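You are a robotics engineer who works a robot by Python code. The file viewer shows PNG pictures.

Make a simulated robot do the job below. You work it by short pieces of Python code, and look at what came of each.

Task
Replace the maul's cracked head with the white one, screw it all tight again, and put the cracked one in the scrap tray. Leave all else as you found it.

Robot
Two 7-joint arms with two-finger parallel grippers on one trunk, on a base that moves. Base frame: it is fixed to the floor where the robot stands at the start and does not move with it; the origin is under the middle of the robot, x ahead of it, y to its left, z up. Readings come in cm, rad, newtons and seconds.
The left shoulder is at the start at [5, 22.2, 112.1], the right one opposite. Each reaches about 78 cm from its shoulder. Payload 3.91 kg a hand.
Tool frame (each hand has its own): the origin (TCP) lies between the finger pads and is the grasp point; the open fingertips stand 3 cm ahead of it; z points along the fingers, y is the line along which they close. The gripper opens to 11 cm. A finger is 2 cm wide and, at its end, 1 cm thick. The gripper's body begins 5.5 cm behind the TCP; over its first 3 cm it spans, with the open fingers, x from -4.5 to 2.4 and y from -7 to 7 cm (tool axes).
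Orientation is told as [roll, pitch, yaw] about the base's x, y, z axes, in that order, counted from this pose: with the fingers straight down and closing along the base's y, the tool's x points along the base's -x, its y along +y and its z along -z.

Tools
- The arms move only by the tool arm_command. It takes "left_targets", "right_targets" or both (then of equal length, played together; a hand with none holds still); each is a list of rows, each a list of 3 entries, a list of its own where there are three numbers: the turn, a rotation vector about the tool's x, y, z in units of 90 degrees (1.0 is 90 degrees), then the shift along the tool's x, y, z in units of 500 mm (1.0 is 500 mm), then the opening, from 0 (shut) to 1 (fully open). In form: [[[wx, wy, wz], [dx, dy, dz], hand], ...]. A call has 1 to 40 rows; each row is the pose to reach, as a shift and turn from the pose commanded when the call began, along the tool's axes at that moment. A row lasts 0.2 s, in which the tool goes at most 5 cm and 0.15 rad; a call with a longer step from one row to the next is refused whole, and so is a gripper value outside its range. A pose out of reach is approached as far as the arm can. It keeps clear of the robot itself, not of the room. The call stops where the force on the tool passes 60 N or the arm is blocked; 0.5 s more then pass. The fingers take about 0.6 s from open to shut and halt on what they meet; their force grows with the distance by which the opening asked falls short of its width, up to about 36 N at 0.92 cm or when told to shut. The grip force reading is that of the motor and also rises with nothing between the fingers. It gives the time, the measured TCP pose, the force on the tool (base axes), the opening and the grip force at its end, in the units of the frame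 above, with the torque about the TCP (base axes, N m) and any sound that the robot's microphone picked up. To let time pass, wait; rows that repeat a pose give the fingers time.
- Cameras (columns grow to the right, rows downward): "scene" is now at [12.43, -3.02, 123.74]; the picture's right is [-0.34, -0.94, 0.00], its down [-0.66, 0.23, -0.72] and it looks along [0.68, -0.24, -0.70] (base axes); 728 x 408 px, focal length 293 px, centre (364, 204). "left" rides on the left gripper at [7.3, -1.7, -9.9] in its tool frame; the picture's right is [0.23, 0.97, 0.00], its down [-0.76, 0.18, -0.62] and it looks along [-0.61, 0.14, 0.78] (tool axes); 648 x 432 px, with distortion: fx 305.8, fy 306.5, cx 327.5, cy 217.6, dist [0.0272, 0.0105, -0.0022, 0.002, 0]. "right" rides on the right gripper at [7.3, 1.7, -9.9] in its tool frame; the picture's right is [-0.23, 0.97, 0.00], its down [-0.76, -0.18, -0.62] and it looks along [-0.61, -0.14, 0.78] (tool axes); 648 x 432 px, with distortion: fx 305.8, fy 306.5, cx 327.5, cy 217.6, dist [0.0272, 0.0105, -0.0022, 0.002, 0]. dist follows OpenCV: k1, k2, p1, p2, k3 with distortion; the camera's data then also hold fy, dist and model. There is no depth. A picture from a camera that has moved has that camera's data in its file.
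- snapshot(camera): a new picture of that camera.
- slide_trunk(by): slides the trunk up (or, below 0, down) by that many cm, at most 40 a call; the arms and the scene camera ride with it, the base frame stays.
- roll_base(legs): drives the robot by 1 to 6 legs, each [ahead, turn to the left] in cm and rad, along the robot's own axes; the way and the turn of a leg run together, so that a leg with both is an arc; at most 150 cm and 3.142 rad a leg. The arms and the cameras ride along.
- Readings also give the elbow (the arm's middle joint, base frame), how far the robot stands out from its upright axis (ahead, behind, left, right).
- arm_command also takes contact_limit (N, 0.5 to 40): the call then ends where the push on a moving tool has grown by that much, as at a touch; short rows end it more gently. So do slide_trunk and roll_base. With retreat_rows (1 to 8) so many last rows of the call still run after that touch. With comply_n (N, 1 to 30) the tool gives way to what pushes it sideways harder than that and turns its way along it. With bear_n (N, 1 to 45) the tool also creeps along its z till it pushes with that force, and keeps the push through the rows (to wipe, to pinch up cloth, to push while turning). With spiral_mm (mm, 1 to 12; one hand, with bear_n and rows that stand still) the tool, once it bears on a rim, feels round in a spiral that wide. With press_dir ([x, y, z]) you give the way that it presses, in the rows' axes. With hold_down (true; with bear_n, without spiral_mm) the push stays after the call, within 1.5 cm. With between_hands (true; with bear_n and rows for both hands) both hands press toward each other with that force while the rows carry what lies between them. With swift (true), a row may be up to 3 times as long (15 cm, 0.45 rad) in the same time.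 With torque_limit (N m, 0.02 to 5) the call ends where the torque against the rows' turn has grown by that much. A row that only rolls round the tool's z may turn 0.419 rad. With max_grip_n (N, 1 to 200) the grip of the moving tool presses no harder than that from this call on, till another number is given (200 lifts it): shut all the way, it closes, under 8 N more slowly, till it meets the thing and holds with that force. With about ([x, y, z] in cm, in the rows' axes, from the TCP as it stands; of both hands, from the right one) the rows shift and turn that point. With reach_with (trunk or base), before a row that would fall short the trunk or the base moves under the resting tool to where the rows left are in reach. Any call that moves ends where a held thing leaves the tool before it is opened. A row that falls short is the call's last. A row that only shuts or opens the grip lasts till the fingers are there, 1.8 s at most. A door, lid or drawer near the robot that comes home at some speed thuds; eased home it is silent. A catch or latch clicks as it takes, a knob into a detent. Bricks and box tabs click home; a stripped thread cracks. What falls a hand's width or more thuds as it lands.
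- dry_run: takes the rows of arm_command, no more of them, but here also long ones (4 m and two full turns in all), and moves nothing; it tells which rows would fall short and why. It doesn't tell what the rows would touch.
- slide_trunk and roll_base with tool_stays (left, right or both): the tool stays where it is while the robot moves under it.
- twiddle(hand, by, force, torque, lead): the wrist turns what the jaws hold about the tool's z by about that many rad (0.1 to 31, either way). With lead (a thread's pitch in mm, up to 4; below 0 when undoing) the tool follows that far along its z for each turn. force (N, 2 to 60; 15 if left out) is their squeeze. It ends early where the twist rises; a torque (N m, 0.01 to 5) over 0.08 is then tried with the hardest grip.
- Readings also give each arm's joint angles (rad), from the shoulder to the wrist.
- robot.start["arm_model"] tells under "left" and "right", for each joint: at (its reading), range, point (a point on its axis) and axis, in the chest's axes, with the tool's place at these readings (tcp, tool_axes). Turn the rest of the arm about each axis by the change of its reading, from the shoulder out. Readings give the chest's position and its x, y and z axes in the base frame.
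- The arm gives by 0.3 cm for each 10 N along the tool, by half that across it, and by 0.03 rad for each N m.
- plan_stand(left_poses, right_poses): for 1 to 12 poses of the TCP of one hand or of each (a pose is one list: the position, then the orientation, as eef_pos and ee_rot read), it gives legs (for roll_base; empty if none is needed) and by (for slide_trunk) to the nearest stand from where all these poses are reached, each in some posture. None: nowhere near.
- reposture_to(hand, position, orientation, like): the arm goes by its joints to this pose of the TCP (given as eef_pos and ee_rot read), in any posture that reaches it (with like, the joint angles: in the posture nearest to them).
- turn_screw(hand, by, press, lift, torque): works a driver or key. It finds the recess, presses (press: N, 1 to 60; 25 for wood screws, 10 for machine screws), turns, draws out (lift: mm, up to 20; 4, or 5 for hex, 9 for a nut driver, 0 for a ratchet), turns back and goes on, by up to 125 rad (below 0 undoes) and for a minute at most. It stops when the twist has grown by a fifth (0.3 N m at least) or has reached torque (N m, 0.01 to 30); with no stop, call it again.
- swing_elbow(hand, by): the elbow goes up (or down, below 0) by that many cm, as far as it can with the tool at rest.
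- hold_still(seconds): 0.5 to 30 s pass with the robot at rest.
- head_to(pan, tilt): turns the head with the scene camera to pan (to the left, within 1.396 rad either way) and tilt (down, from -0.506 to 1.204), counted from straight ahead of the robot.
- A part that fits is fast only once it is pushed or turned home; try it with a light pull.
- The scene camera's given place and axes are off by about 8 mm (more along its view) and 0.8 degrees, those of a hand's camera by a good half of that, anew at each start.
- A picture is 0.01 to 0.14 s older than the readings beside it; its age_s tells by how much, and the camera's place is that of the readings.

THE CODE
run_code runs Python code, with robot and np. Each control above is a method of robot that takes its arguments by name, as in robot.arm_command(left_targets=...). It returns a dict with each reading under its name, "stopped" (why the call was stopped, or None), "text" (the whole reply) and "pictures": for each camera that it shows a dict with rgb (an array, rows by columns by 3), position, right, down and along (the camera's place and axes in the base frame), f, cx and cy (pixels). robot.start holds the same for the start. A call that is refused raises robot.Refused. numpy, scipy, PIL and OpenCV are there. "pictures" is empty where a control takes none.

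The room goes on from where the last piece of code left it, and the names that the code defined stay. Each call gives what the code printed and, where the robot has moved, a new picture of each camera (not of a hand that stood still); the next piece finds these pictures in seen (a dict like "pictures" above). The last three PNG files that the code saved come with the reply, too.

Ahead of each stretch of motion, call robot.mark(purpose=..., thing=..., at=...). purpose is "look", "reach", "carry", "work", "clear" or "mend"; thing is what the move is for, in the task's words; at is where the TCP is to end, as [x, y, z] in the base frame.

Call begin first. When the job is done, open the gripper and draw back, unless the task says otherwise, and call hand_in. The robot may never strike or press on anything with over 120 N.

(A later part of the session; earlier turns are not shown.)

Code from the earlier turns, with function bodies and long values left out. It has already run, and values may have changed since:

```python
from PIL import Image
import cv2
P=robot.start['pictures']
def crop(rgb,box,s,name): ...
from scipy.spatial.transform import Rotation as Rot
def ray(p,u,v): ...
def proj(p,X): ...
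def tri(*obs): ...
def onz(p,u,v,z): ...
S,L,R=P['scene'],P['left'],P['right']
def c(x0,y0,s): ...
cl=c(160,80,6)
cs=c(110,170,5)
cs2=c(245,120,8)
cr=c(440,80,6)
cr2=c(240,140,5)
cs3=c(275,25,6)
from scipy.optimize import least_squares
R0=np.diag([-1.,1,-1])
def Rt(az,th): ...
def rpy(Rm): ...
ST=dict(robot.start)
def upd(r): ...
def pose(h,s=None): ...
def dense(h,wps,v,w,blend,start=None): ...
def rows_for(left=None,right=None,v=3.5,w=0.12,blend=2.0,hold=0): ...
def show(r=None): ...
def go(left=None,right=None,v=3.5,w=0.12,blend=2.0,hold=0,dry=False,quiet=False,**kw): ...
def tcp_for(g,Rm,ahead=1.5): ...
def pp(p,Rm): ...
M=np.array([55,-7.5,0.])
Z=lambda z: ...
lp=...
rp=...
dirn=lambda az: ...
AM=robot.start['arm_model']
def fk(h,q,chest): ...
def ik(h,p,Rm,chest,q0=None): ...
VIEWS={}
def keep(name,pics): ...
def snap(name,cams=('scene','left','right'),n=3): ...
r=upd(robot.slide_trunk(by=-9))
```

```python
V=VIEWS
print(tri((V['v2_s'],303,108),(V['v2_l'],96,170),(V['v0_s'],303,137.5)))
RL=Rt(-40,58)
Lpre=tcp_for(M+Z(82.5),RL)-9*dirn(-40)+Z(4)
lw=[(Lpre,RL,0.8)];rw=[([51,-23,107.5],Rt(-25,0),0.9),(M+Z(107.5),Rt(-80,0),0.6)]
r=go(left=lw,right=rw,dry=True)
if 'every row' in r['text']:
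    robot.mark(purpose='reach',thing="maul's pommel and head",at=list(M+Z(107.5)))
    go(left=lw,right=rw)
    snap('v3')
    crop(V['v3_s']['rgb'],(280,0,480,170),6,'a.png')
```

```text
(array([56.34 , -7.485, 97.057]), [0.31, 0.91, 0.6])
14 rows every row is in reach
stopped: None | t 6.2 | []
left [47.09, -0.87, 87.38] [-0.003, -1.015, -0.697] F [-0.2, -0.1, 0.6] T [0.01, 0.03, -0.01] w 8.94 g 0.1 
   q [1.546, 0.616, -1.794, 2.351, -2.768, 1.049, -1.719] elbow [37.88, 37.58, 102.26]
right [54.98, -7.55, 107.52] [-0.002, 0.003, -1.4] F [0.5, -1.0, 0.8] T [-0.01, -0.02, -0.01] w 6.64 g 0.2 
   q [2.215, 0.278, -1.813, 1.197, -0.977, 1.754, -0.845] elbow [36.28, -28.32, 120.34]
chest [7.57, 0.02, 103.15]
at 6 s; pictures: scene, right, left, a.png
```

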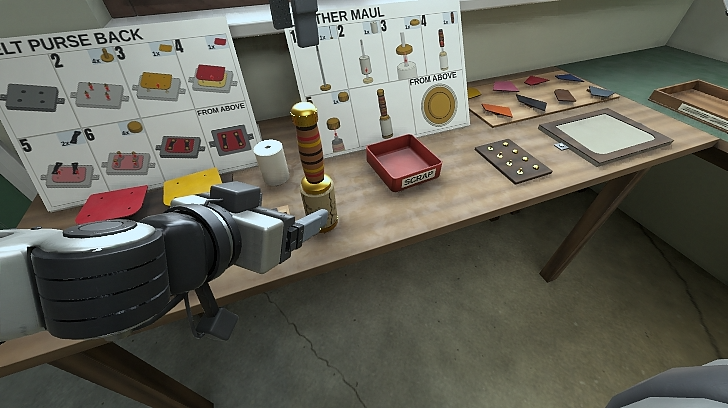

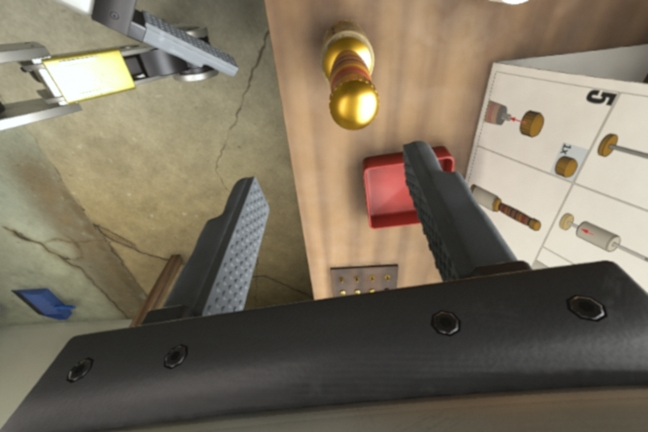

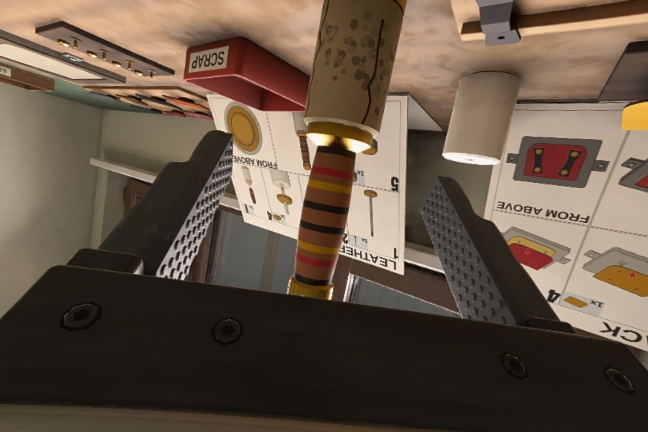

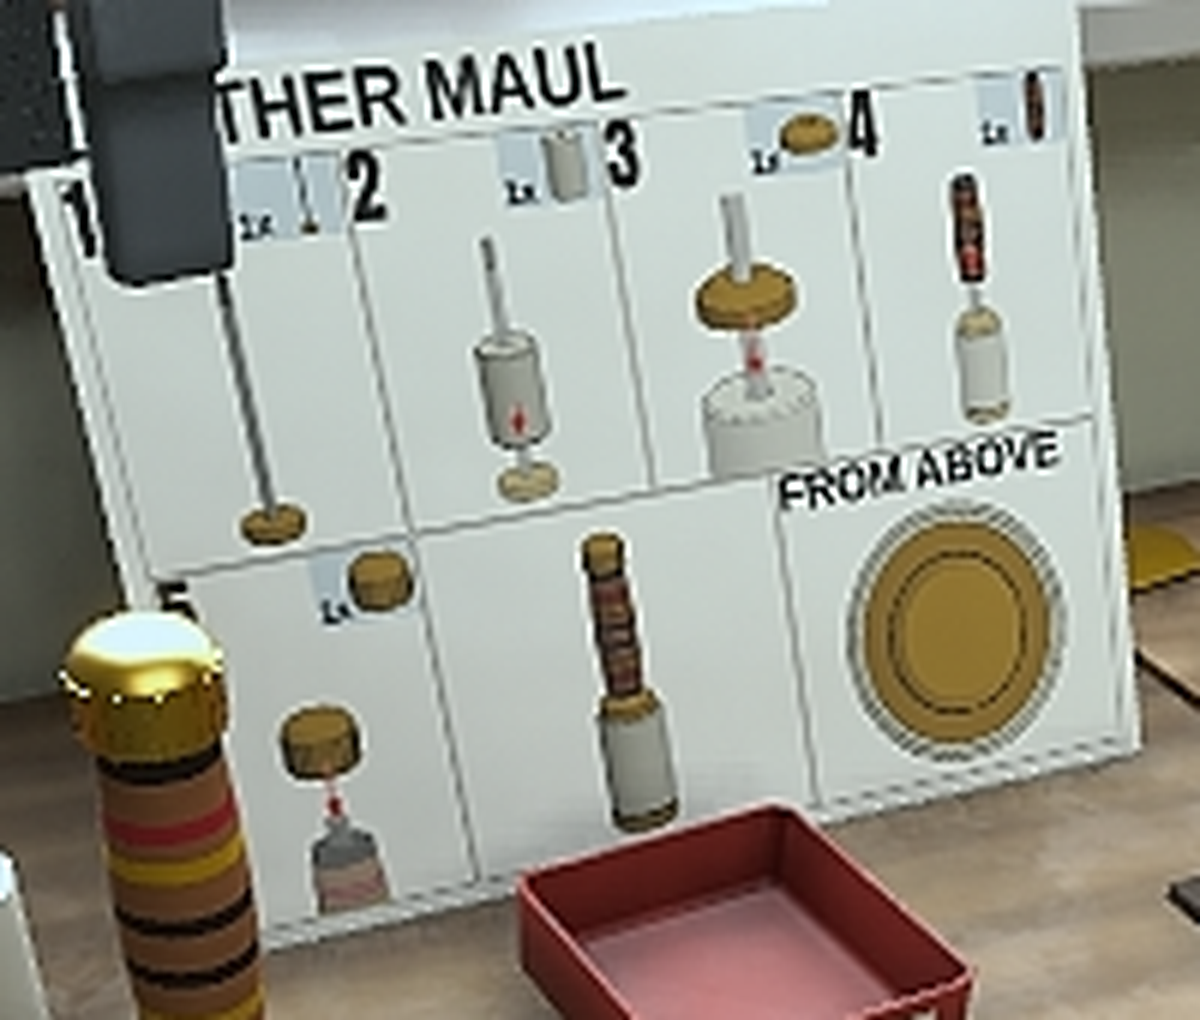

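```python
a1=tri((V['v3_s'],470,124.5),(V['v2_r'],223,265),(V['v0_r'],251.5,258));a2=tri((V['v3_l'],408,95),(V['v3_r'],493,62),(V['v2_r'],485,219));a3=tri((V['v3_l'],404,275),(V['v2_s'],284,28),(V['v0_s'],284,51))
b1=tri((V['v2_s'],48,212),(V['v2_l'],449,247),(V['v0_s'],90,216));b2=tri((V['v2_l'],242,217),(V['v3_l'],517,104));b3=tri((V['v2_s'],227,16),(V['v0_s'],238,54))
print(a1,a2,a3,b1,b2,b3,sep='\n')
for k in V:
    p=V[k]
    if p['cam']!='scene':
        t,Rm=pose(p['cam'],p['st']);print(k,(p['position']-t)@Rm,p['right']@Rm,p['along']@Rm)
    else: print(k,p['position']-p['st']['chest position'],p['right'],p['along'])
crop(V['v3_l']['rgb'][::-1,::-1],(180,100,460,432),4,'a.png')
crop(V['v3_r']['rgb'],(0,0,420,160),4,'b.png')
crop(V['v3_s']['rgb'],(130,90,360,360),5,'c.png')
```

```text
(array([ 71.985, -49.068,  78.948]), [0.17, 0.26, 0.27])
(array([ 75.991, -10.222,  73.477]), [0.62, 0.55, 0.75])
(array([ 92.502, -10.61 ,  99.522]), [0.48, 1.28, 1.0])
(array([72.337, 37.813, 78.359]), [0.84, 1.21, 0.46])
(array([78.075,  1.52 , 73.194]), [0.41, 0.41])
(array([ 90.681,  -0.214, 101.486]), [0.1, 0.1])
v0_s [12.41 -3.03 11.64] [-0.337 -0.942  0.   ] [ 0.676 -0.242 -0.696]
v0_r [ 7.402  1.703 -9.942] [-0.228  0.974 -0.001] [-0.607 -0.141  0.782]
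v0_l [ 7.33 -1.68 -9.54] [0.227 0.974 0.   ] [-0.607  0.141  0.782]
v1_s [12.43 -3.05 11.65] [-0.337 -0.942  0.   ] [ 0.675 -0.242 -0.697]
v1_l [ 7.25 -1.73 -9.83] [ 0.228  0.974 -0.   ] [-0.607  0.142  0.782]
v1_r [  7.302   1.673 -10.042] [-0.226  0.974 -0.   ] [-0.606 -0.141  0.783]
v2_s [12.43 -3.03 11.63] [-0.337 -0.942  0.   ] [ 0.676 -0.242 -0.696]
v2_l [ 7.34  -1.49  -9.865] [0.228 0.974 0.001] [-0.604  0.141  0.784]
v2_r [  7.312   1.683 -10.172] [-0.227  0.974 -0.001] [-0.607 -0.141  0.782]
v3_s [12.43 -3.04 11.62] [-0.337 -0.942  0.   ] [ 0.676 -0.242 -0.696]
v3_l [ 7.398 -1.769 -9.821] [ 0.227  0.974 -0.001] [-0.607  0.143  0.782]
v3_r [  7.268   1.675 -10.102] [-0.228  0.974  0.   ] [-0.607 -0.142  0.782]
at 6 s; pictures: a.png, b.png, c.png
```

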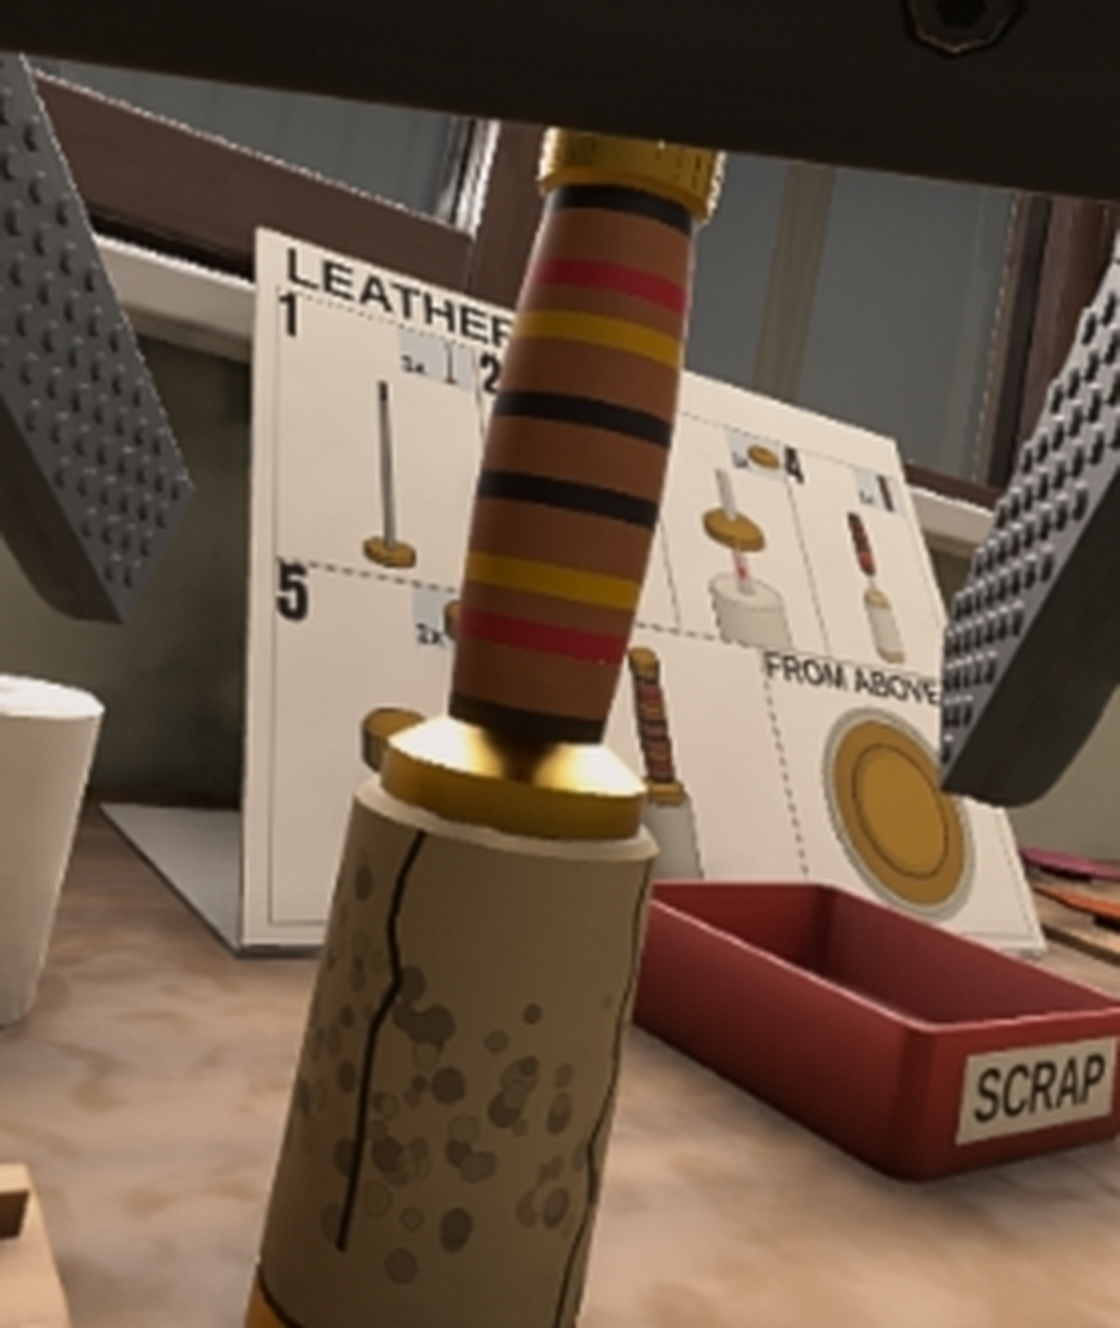

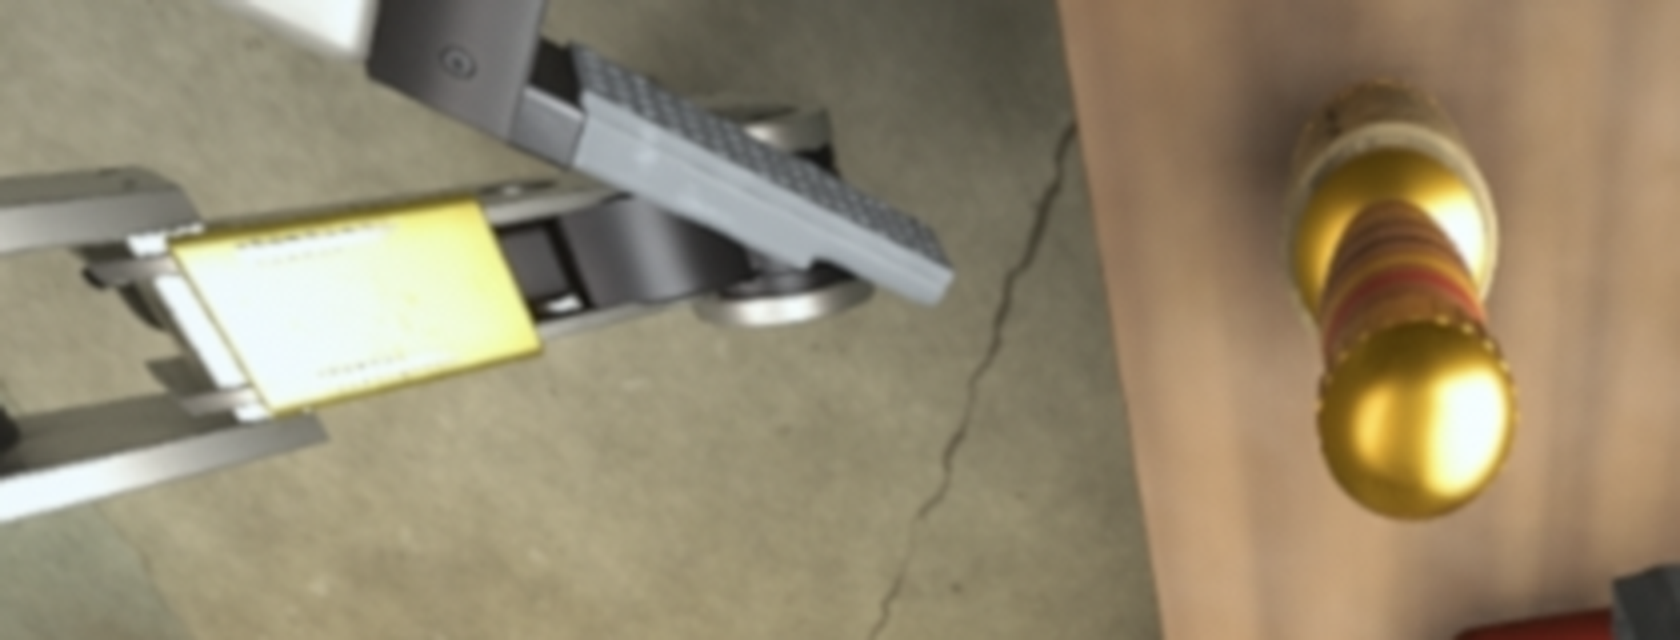

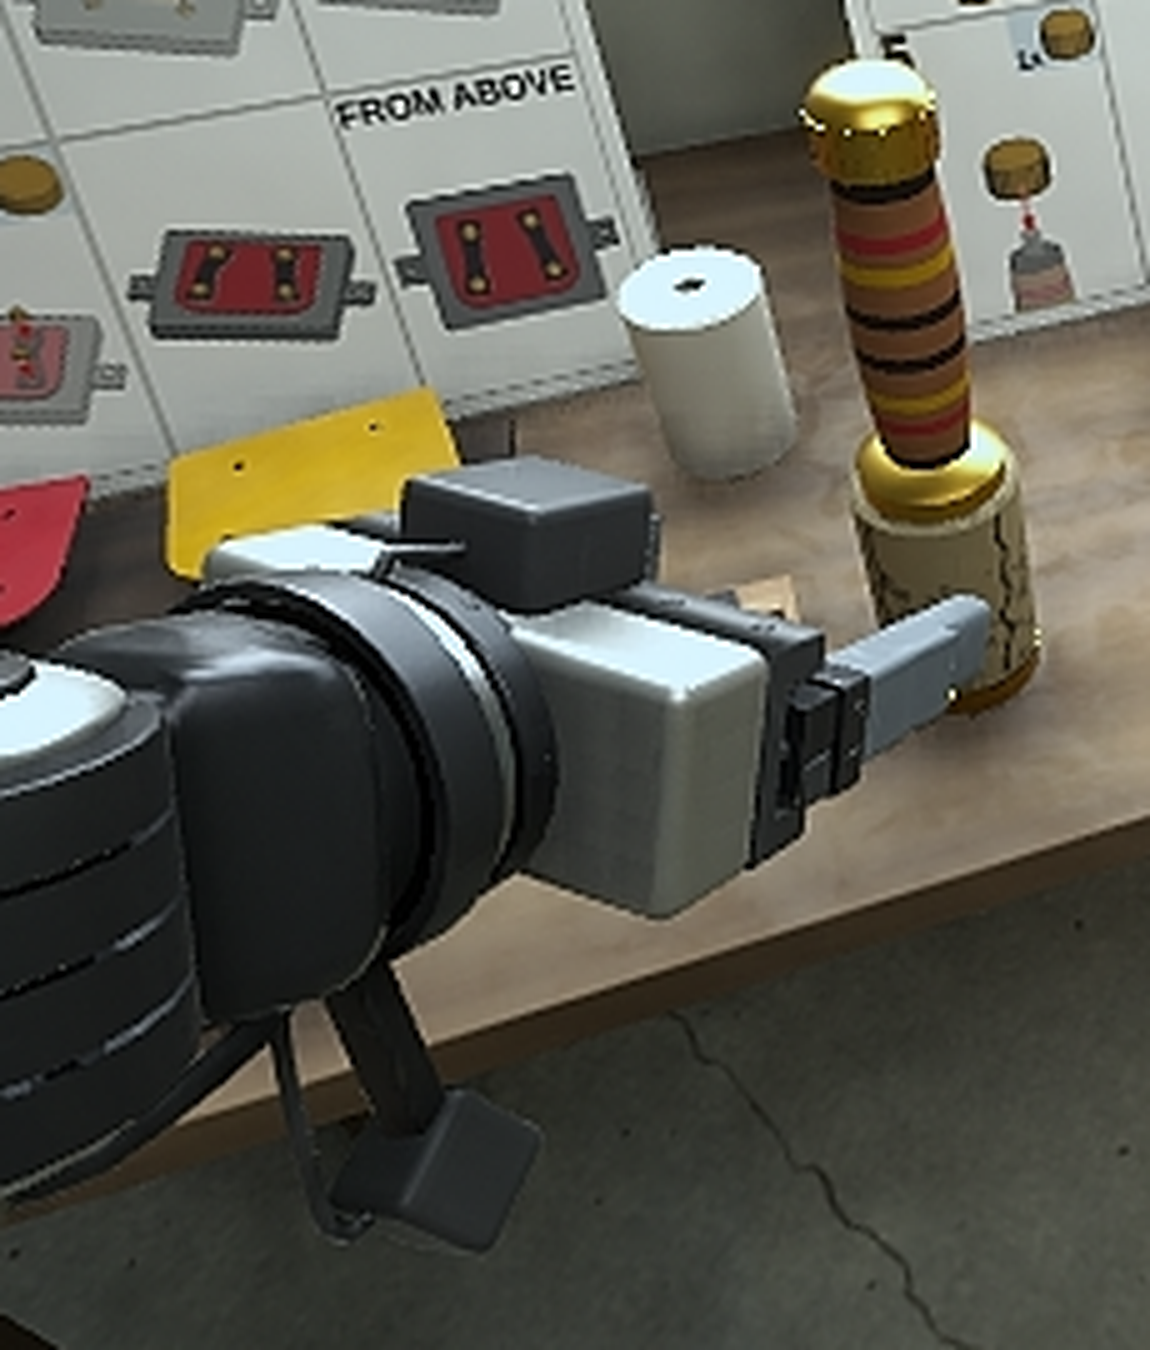

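```python
def orth(A):
    u,s,vt=np.linalg.svd(A);return u@vt
NOM={}
for cam in('left','right'):
    A=[np.stack([p['right'],p['down'],p['along']],1) for p in V.values() if p['cam']==cam];B=[pose(cam,p['st'])[1] for p in V.values() if p['cam']==cam]
    NOM[cam]=(np.array([7.3,-1.7 if cam=='left' else 1.7,-9.9]),orth(sum(b.T@a for a,b in zip(A,B))))
NOM['scene']=(np.array([12.43,-3.035,11.635]),orth(np.stack([S['right'],S['down'],S['along']],1)))
MNT={c_:np.zeros(6) for c_ in NOM}; PERT={}
def carrier(k,pert=None):
    p=V[k];cam=p['cam']
    if cam=='scene': t,Rm=np.array(p['st']['chest position'],float),orth(np.array(p['st']['chest axes']).T)
    else: t,Rm=pose(cam,p['st'])
    e=(PERT if pert is None else pert).get(k)
    if e is not None: t=t+e[:3];Rm=Rot.from_rotvec(e[3:]).as_matrix()@Rm
    return t,Rm
def campose(k,mnt=None,pert=None):
    cam=V[k]['cam'];t,Rm=carrier(k,pert);m=(mnt or MNT)[cam]
    return t+Rm@(NOM[cam][0]+m[:3]),Rm@NOM[cam][1]@Rot.from_rotvec(m[3:]).as_matrix()
PP={'scene':-0.5,'left':0.0,'right':0.0}
def C(k,mnt=None,pert=None):
    p=dict(V[k]);t,Rm=campose(k,mnt,pert)
    p.update(position=t,right=Rm[:,0],down=Rm[:,1],along=Rm[:,2]);p['cx']=p['cx']+PP[p['cam']];p['cy']=p['cy']+PP[p['cam']];return p
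def norm_xy(k,uv):
    p=V[k];uv=np.atleast_2d(np.array(uv,float))-PP[p['cam']]
    if 'dist' in p:
        K=np.array([[p['f'],0,p['cx']],[0,p['fy'],p['cy']],[0,0,1]])
        return cv2.undistortPoints(uv[:,None].copy(),K,np.array(p['dist']))[:,0]
    return (uv-[p['cx'],p['cy']])/p['f']
def BA(tracks,sig=0.6,extra=None,sp=0.07,sr=0.002,more=()):
    ks=sorted({k for t in tracks for k in t}|set(more));ki={k:i for i,k in enumerate(ks)}
    oi=np.array([ki[k] for t in tracks for k in t]);pi=np.array([j for j,t in enumerate(tracks) for k in t])
    xy=np.array([norm_xy(k,t[k])[0] for t in tracks for k in t]);d0=np.c_[xy,np.ones(len(xy))];d0/=np.linalg.norm(d0,axis=1)[:,None]
    cams=['scene','left','right'];sm=np.r_[[.6,.6,.6,.012,.012,.012],[.35]*3,[.007]*3,[.35]*3,[.007]*3]
    sv=np.concatenate([[.02]*3+[.0004]*3 if V[k]['cam']=='scene' else [sp]*3+[sr]*3 for k in ks]);sc=np.r_[sm,sv]
    def unpack(x):
        x=x*sc;return {c_:x[6*i:6*i+6] for i,c_ in enumerate(cams)},{k:x[18+6*i:24+6*i] for i,k in enumerate(ks)}
    def core(x):
        m,pe=unpack(x);cp=[campose(k,m,pe) for k in ks];T=np.array([a for a,b in cp])[oi];Q=np.array([b for a,b in cp])[oi]
        d=np.einsum('nij,nj->ni',Q,d0);Mx=np.eye(3)-d[:,:,None]*d[:,None,:];w=np.ones(len(d))
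        for it in range(2):
            A=np.zeros((len(tracks),3,3));b=np.zeros((len(tracks),3))
            np.add.at(A,pi,Mx*w[:,None,None]);np.add.at(b,pi,np.einsum('nij,nj->ni',Mx,T)*w[:,None])
            X=np.linalg.solve(A,b[:,:,None])[:,:,0];w=1e3/np.sum((X[pi]-T)**2,1)
        cc=np.einsum('nij,ni->nj',Q,X[pi]-T)
        return X,(cc[:,:2]/cc[:,2:]-xy)*300,m,pe
    def f(x):
        X,e,m,pe=core(x);e=e/sig;n=np.linalg.norm(e,axis=1)[:,None]+1e-9
        e=e*np.sqrt(4*np.log1p(n**2/4))/n
        return np.r_[e.ravel(),x,extra(X,m,pe) if extra else []]
    x0=np.r_[np.concatenate([MNT[c_] for c_ in cams]),np.concatenate([PERT.get(k,np.zeros(6)) for k in ks])]/sc
    s=least_squares(f,x0,max_nfev=25);X,e,m,pe=core(s.x);MNT.update(m);PERT.update(pe)
    sd=np.sqrt(np.diag(np.linalg.inv(s.jac.T@s.jac)))*sc
    for i,c_ in enumerate(cams): print(c_,m[c_][:3],np.degrees(m[c_][3:]),'sd',sd[6*i:6*i+3],np.degrees(sd[6*i+3:6*i+6]))
    en=np.linalg.norm(e,axis=1)
    for k in ks: print(' ',k,(oi==ki[k]).sum(),'med %.2f'%(np.median(en[oi==ki[k]]) if (oi==ki[k]).any() else 0),pe[k][:3],pe[k][3:]*1000)
    return X,en,pi,oi,ks
fl=lambda x0,y0,s:(lambda u,v:(647-(x0+u/s-.5),431-(y0+v/s-.5)))
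l3=fl(180,100,4);s3=c(280,0,6);s3b=c(130,90,5)
man=[
{'v0_s':cs(855,309),'v0_l':cl(574,276),'v0_r':cr(716,129),'v2_l':(248,101),'v2_r':(633,52),'v2_s':(277,230)},
{'v0_s':cs(838,238),'v0_l':cl(568,416),'v0_r':cr(679,316),'v2_l':(247,132),'v2_s':(272,213)},
{'v0_s':cs(932,347),'v0_l':cl(496,168),'v0_r':cr(575,45),'v2_l':(231,77),'v2_r':(598,33),'v2_s':(295,238)},
{'v0_s':cs2(225,336),'v0_l':cl(440,830),'v2_l':(221,217),'v3_s':s3b(689,285)},
{'v0_s':cs(583,127),'v0_l':cl(833,745),'v0_r':cr(1090,594)},
{'v0_s':cs(277,437),'v0_l':(375,160),'v2_l':(398,145),'v2_s':(132,262)},
{'v0_s':cs(414,400),'v0_l':(349,154),'v2_l':(366,138),'v2_s':(166,253)},
{'v0_s':cs(429,481),'v0_l':(351,132),'v2_l':(370,108),'v2_s':(168,273)},
{'v0_s':cs(245,534),'v0_l':(387,138),'v2_l':(413,117),'v2_s':(124,285)},
{'v3_s':s3(1140,748),'v2_r':(223,265),'v0_r':cr2(60,592),'v0_s':cs3(1042,686),'v3_l':l3(1046,950)},
{'v3_l':l3(240,948),'v3_r':(493,62),'v2_r':(485,219),'v0_r':cr2(1116,400)},
{'v3_l':l3(256,228),'v3_s':s3(24,172),'v0_s':cs3(55,155)},
{'v2_s':(48,212),'v2_l':(449,247),'v0_s':(90,216),'v0_l':(422,244)},
{'v3_s':s3(955,632),'v3_l':l3(893,810),'v0_r':cr2(266,716),'v2_r':(273,290),'v0_s':cs3(875,590)},
{'v3_s':s3(320,742),'v3_r':(531,123),'v0_r':cr2(1000,612),'v0_s':cs3(323,692)},
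{'v3_s':s3(273,525),'v3_r':(607,145),'v3_l':l3(389,552),'v0_s':cs3(281,510)},
{'v3_s':s3b(508,253),'v3_l':(557,162),'v2_l':(264,254),'v0_l':(266,248)},
]
X,en,pi,oi,ks=BA(man,sig=0.7);print(X,np.round(en,1))
```

```text
scene [-0.929  0.326 -0.568] [-0.897 -0.597  0.283] sd [0.286 0.26  0.294] [0.243 0.199 0.227]
left [-0.325  0.3    0.588] [-0.064 -0.096  0.061] sd [0.235 0.236 0.201] [0.256 0.246 0.238]
right [ 0.031 -0.034  0.345] [ 0.32  -0.361 -0.438] sd [0.214 0.238 0.256] [0.245 0.258 0.24 ]
  v0_l 11 med 0.39 [0.022 0.016 0.007] [-0.066 -0.692  1.117]
  v0_r 8 med 0.36 [-0.009 -0.009 -0.031] [-0.216  0.98  -0.341]
  v0_s 15 med 0.25 [ 0.    -0.001  0.   ] [-0.02  -0.002 -0.01 ]
  v2_l 10 med 0.38 [-0.042  0.024  0.006] [ 0.866  1.017 -0.714]
  v2_r 5 med 0.47 [0.02  0.004 0.025] [-0.384 -0.733  0.208]
  v2_s 8 med 1.01 [ 0.    -0.    -0.001] [ 0.008  0.002 -0.003]
  v3_l 6 med 0.83 [ 0.019 -0.052  0.008] [-0.264 -0.383 -1.079]
  v3_r 3 med 0.15 [ 0.002  0.013 -0.008] [0.27  0.121 0.311]
  v3_s 7 med 0.31 [-0.001  0.001 -0.   ] [0.028 0.01  0.018]
[[ 55.876   1.182  74.284]
 [ 60.473   1.372  74.224]
 [ 53.695  -1.532  73.078]
 [ 72.363  -0.617  80.892]
 [ 69.703  11.509  76.17 ]
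 [ 57.608  24.416  73.795]
 [ 57.451  19.145  74.047]
 [ 53.017  18.316  74.142]
 [ 52.938  24.867  73.985]
 [ 76.144 -52.548  73.465]
 [ 75.38  -10.172  73.38 ]
 [ 88.393  -9.452  98.585]
 [ 76.558  42.656  73.402]
 [ 78.996 -43.712  78.818]
 [ 79.099 -15.978  79.447]
 [ 83.027 -15.908  86.393]
 [ 81.005   6.649  78.947]] [0.2 0.4 0.1 0.4 0.4 0.8 0.2 0.3 0.3 0.5 0.3 0.1 0.6 0.4 0.5 0.8 1.3 0.1
 0.4 0.4 0.5 0.2 0.3 0.4 0.1 0.4 0.2 0.9 0.1 0.4 0.4 1.2 0.3 0.8 0.3 1.4
 0.4 1.1 0.2 1.6 0.3 0.2 0.4 0.4 0.7 0.2 0.  0.5 0.2 1.2 7.3 6.2 0.6 0.7
 0.4 0.6 1.3 1.1 2.5 3.6 0.7 0.2 0.2 0.1 0.1 0.3 0.4 0.2 0.4 0.3 0.9 0.1
 0.9]
at 6 s; pictures: none, as the robot has not moved
```

```python
from PIL import ImageDraw
def tiles(items,name,half=25,s=12,cols=2,gam=0.7):
    W=2*half*s;out=Image.new('RGB',(W*cols,W*int(np.ceil(len(items)/cols))))
    for i,it in enumerate(items):
        k,u,v=it[:3];u=int(round(u));v=int(round(v))
        a=(255*(np.asarray(V[k]['rgb'],float)/255)**gam).astype(np.uint8)
        im=Image.fromarray(a).crop((u-half,v-half,u+half,v+half)).resize((W,W),Image.BICUBIC);d=ImageDraw.Draw(im)
        for x in range(u-half,u+half):
            if x%5==0: X_=(x-(u-half)+.5)*s;d.line([X_,0,X_,8],fill=(0,255,0));d.text((X_-8,10),str(x),fill=(0,255,0))
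        for y in range(v-half,v+half):
            if y%5==0: Y_=(y-(v-half)+.5)*s;d.line([0,Y_,8,Y_],fill=(0,255,0));d.text((10,Y_-5),str(y),fill=(0,255,0))
        for q in (it[3] if len(it)>3 else []):
            X_=(q[0]-(u-half)+.5)*s;Y_=(q[1]-(v-half)+.5)*s;d.ellipse([X_-2,Y_-2,X_+2,Y_+2],fill=(255,0,255))
        d.text((W-60,W-15),k,fill=(255,255,0));out.paste(im,((i%cols)*W,(i//cols)*W))
    out.save(name)
def tips(k,h=None,a=0.9,z=3.0):
    h=h or V[k]['cam'];kk=k[:-1]+h[0];t,Rm=carrier(kk);w=V[kk]['st'][h+'_width']/2
    return proj(C(k),np.array([[sx*a,sy*w,z] for sy in(-1,1) for sx in(1,-1)])@Rm.T+t)
it=[]
for k in('v2_l','v3_l'):
    q=tips(k);print(k,q);it+=[(k,*q[:2].mean(0),q),(k,*q[2:].mean(0),q)]
tiles(it,'a.png',30,10)
it=[]
for k in('v2_r','v3_r'):
    q=tips(k);print(k,q);it+=[(k,*q[:2].mean(0),q),(k,*q[2:].mean(0),q)]
tiles(it,'b.png',30,10)
it=[]
q=tips('v2_s','right');it+=[('v2_s',*q[:2].mean(0),q),('v2_s',*q[2:].mean(0),q)]
q=tips('v2_s','left');it+=[('v2_s',*q[:2].mean(0),q)]
q=tips('v3_r','left');it+=[('v3_r',*q[:2].mean(0),q)]
tiles(it,'c.png',20,15)
```

```text
v2_l [[198.063 125.961]
 [199.542 163.964]
 [443.033 177.958]
 [426.447 208.33 ]]
v3_l [[223.679 131.573]
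 [223.065 168.651]
 [422.204 173.677]
 [407.034 204.606]]
v2_r [[214.912 184.182]
 [230.566 213.251]
 [452.104 135.36 ]
 [451.154 171.698]]
v3_r [[257.747 175.568]
 [270.648 205.796]
 [399.896 146.344]
 [402.951 180.889]]
at 6 s; pictures: a.png, b.png, c.png
```

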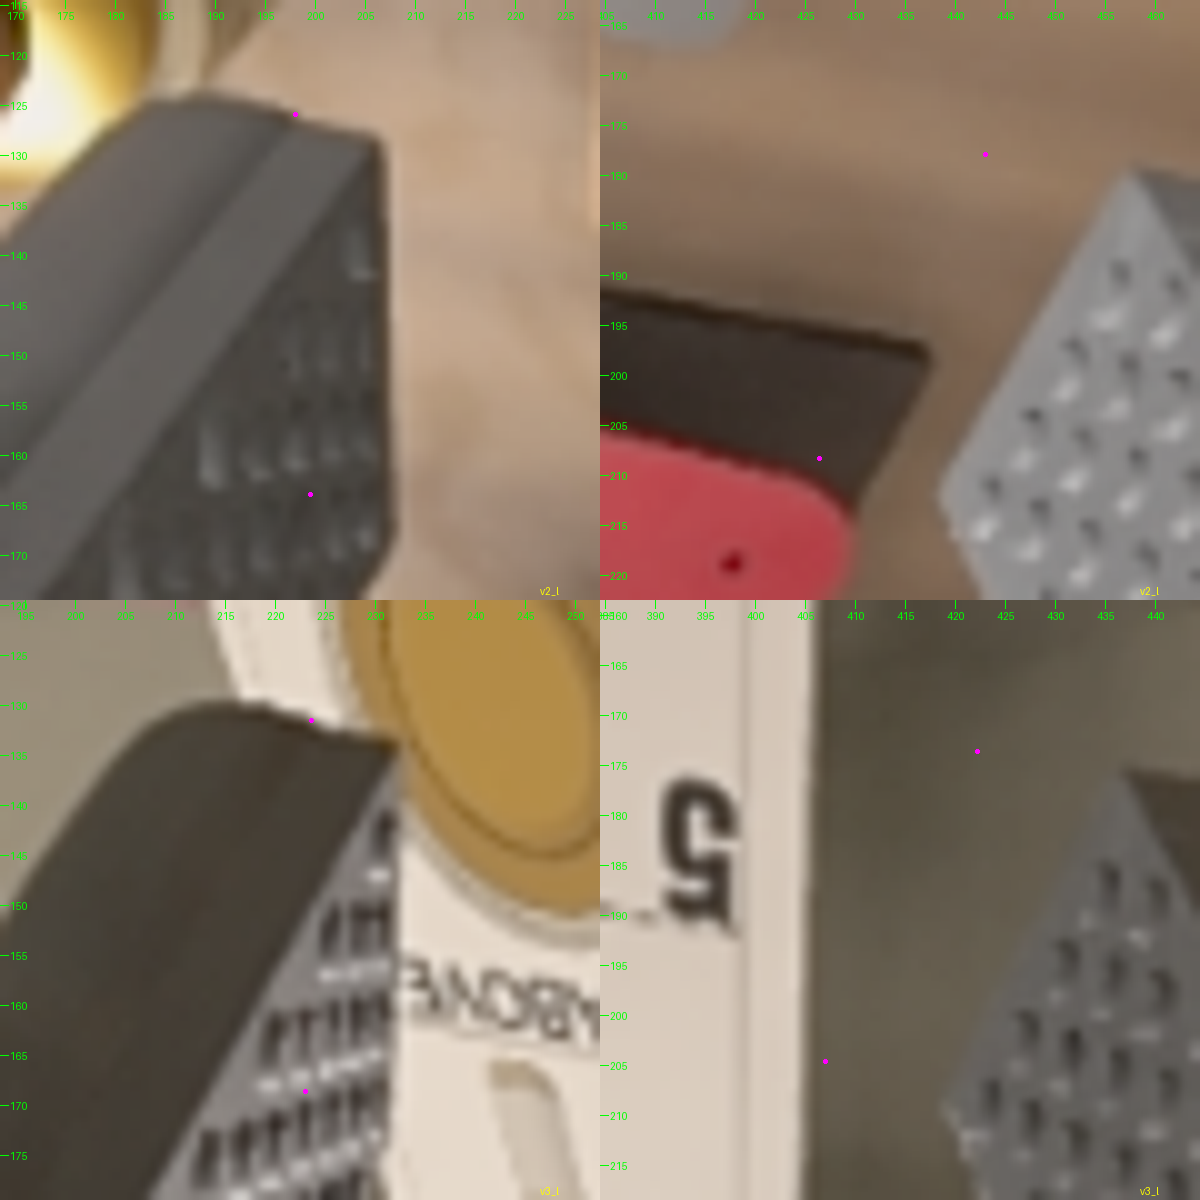

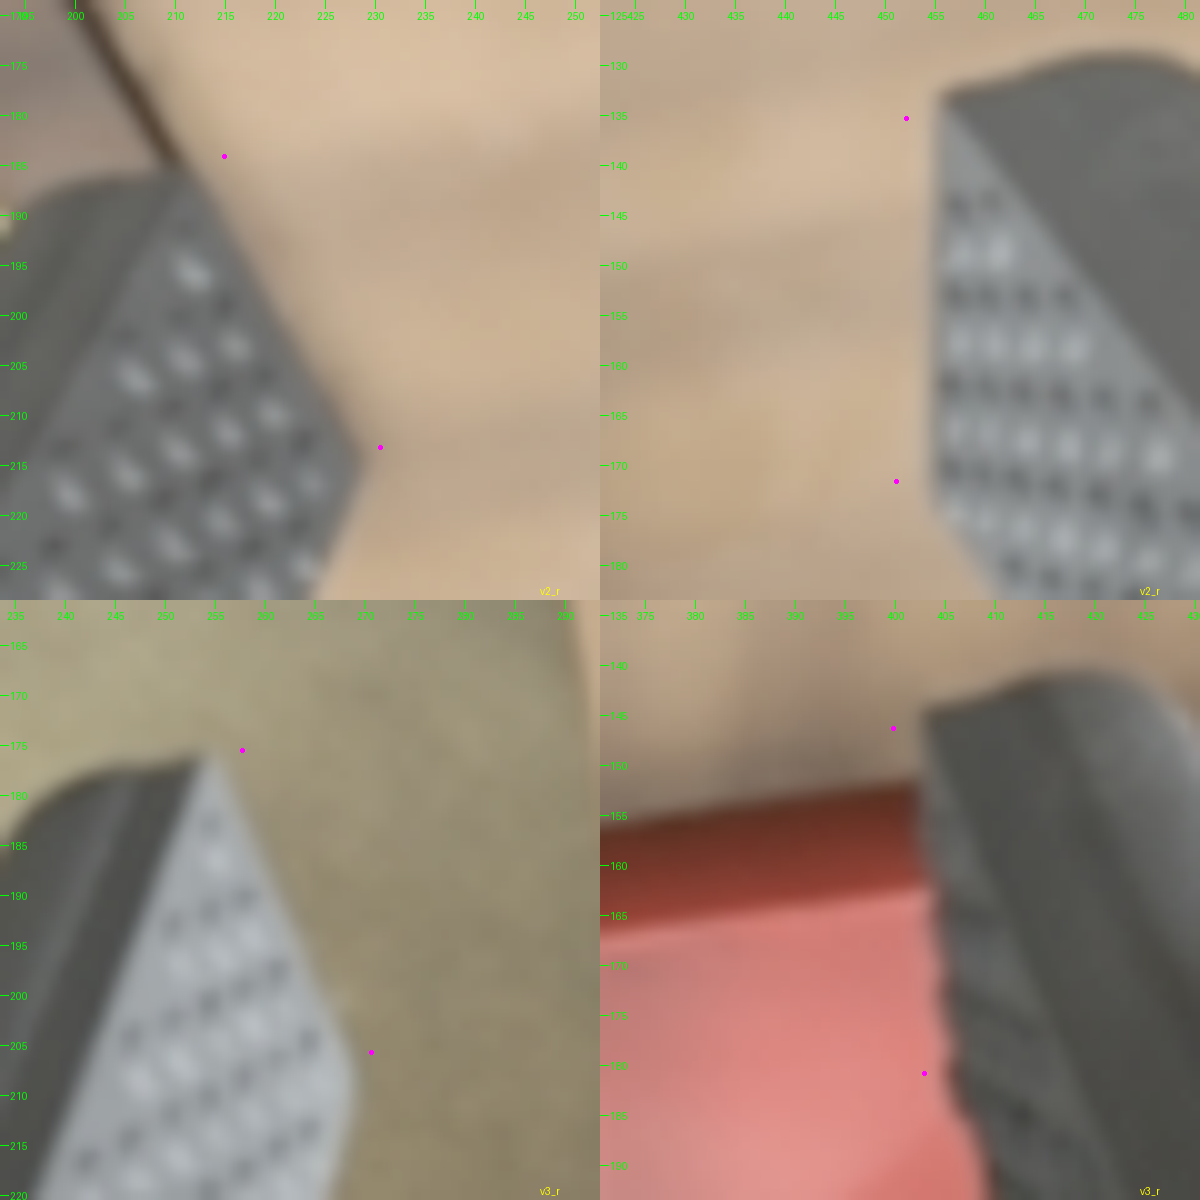

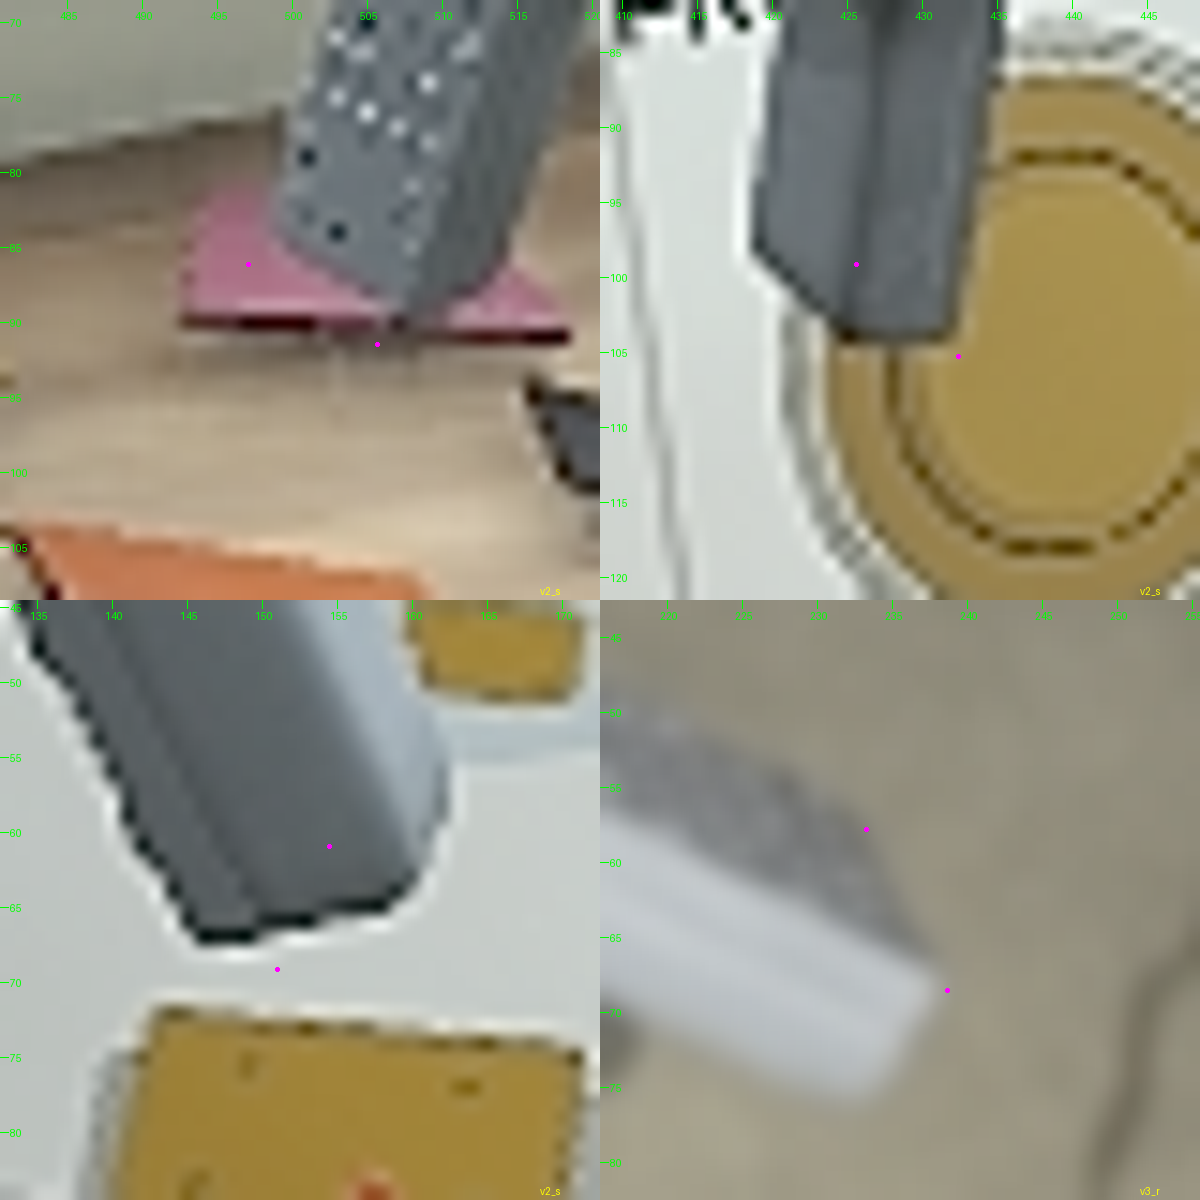

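```python
# (view, hand, sx, sy, u, v)
TIP=[('v2_l','left',1,-1,206.9,128.2),('v2_l','left',-1,-1,208.2,169.3),('v2_l','left',1,1,457.4,179.1),('v2_l','left',-1,1,438.0,212.3),
('v3_l','left',1,-1,232.4,133.8),('v3_l','left',-1,-1,231.6,174.5),('v3_l','left',1,1,436.7,175.2),('v3_l','left',-1,1,418.7,208.6),
('v2_r','right',1,-1,211.7,185.0),('v2_r','right',-1,-1,229.8,215.3),('v2_r','right',1,1,455.2,132.4),('v2_r','right',-1,1,454.3,174.0),
('v3_r','right',1,-1,254.8,175.5),('v3_r','right',-1,-1,269.3,208.0),('v3_r','right',1,1,402.3,144.4),('v3_r','right',-1,1,405.5,183.5),
('v2_s','right',1,-1,507.6,90.2),('v2_s','right',-1,-1,498.2,84.3),('v2_s','right',1,1,431.9,104.3),('v2_s','left',1,-1,145.7,67.6),('v3_r','left',-1,-1,238.2,67.6),('v3_r','left',1,-1,233.2,57.6)]
FG=np.array([0.98,0.12,3.0])
def tipres(m,pe,fg):
    out=[]
    for k,h,sx,sy,u,v in TIP:
        kk=k[:-1]+h[0];t,Rm=carrier(kk,pe);w=V[kk]['st'][h+'_width']/2
        X=Rm@np.array([sx*fg[0],sy*(w+fg[1]),fg[2]])+t;tc,Rc=campose(k,m,pe);cc=(X-tc)@Rc
        out.append((cc[:2]/cc[2]-TIPN[(k,u,v)])*300)
    return np.array(out)
def tipextra(X,m,pe):
    global FG
    r0=tipres(m,pe,FG0).ravel()/0.8
    A=np.r_[TJ,np.diag([1/.08,1/.1,1/.15])];b=np.r_[r0,0,0,0]
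    d=-np.linalg.lstsq(A,b,rcond=None)[0];FG=FG0+d
    return b+A@d
def preptips():
    global TIPN,TJ,FG0
    FG0=np.array([0.98,0.12,3.0]);TIPN={(k,u,v):norm_xy(k,(u,v))[0] for k,h,sx,sy,u,v in TIP}
    TJ=np.stack([(tipres(MNT,PERT,FG0+0.01*e)-tipres(MNT,PERT,FG0)).ravel()/0.8/0.01 for e in np.eye(3)],1)
preptips()
del man[12]
X,en,pi,oi,ks=BA(man,sig=0.7,extra=tipextra);print(X,FG,np.round(tipres(MNT,PERT,FG),1).T)
def gray(k): return np.asarray(V[k]['rgb'],np.float32)@np.array([.33,.33,.34],np.float32)
def rect(k,o,e1,e2,n1,n2,step,color=False):
    g=np.stack(np.meshgrid(np.arange(n1)*step,np.arange(n2)*step),-1).reshape(-1,2)
    Xw=o+g[:,:1]*e1+g[:,1:]*e2;p=C(k);uv=proj(p,Xw);dd=Xw-p['position']
    uv[(dd@p['along'])<0.5*np.linalg.norm(dd,axis=1)]=-10
    uv=uv.reshape(n2,n1,2).astype(np.float32)
    return cv2.remap(np.asarray(V[k]['rgb'],np.float32) if color else gray(k),uv[...,0],uv[...,1],cv2.INTER_LINEAR,borderValue=0)
ims=[rect(k,np.array([85,45,72.9]),np.array([0,-1,0]),np.array([-1,0,0]),1150,420,0.1,True) for k in('v2_s','v2_l','v2_r')]
Image.fromarray(np.vstack(ims).astype(np.uint8)).save('a.png')
```

```text
scene [-0.603  0.205 -0.806] [-0.899 -0.514  0.489] sd [0.135 0.132 0.159] [0.168 0.15  0.144]
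left [-0.342 -0.273  0.738] [-0.252  0.089  0.413] sd [0.056 0.046 0.114] [0.172 0.157 0.122]
right [-0.004 -0.004  0.415] [ 0.302 -0.537 -0.313] sd [0.057 0.046 0.123] [0.161 0.151 0.117]
  v0_l 10 med 0.40 [0.028 0.008 0.01 ] [-0.085 -1.114  1.166]
  v0_r 8 med 0.28 [-0.012  0.    -0.039] [ 0.06   1.346 -0.097]
  v0_s 14 med 0.24 [-0.001  0.001 -0.   ] [-0.007  0.031  0.02 ]
  v2_l 9 med 0.32 [-0.032  0.047  0.01 ] [0.618 0.703 0.324]
  v2_r 5 med 0.69 [-0.003  0.006  0.035] [-0.187 -0.246  0.563]
  v2_s 7 med 0.87 [ 0.001 -0.002 -0.003] [ 0.017  0.038 -0.035]
  v3_l 6 med 0.81 [ 0.049 -0.029 -0.015] [ 0.213 -0.064 -0.458]
  v3_r 3 med 0.30 [-0.022 -0.034  0.011] [-0.685  0.373 -0.691]
  v3_s 7 med 0.50 [-0.001  0.001  0.002] [ 0.009 -0.056  0.016]
[[ 55.863   0.945  74.454]
 [ 60.428   1.122  74.395]
 [ 53.692  -1.736  73.25 ]
 [ 72.208  -0.912  81.026]
 [ 69.661  11.161  76.327]
 [ 57.718  24.052  73.94 ]
 [ 57.524  18.794  74.208]
 [ 53.089  17.967  74.339]
 [ 53.046  24.49   74.176]
 [ 76.152 -52.711  73.333]
 [ 75.241 -10.382  73.464]
 [ 87.849  -9.692  98.61 ]
 [ 78.928 -43.832  78.759]
 [ 78.935 -16.16   79.508]
 [ 82.811 -16.108  86.434]
 [ 80.904   6.33   79.065]] [0.983 0.082 2.939] [[ 0.1 -0.2 -0.1  0.1  0.5 -0.1 -0.3  0.   0.1 -0.5  0.2 -0.1  0.1  0.1
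  -0.   0.1 -0.2 -0.4  0.4  0.2  0.3 -0.5]
 [-0.3  0.2  0.4  0.3 -0.3 -0.5  0.1  0.4 -0.8  0.7  0.8 -0.6 -0.1  0.5
   0.2 -0.8 -0.1 -0.   0.2 -0.1  0.8 -0.8]]
at 6 s; pictures: a.png
```

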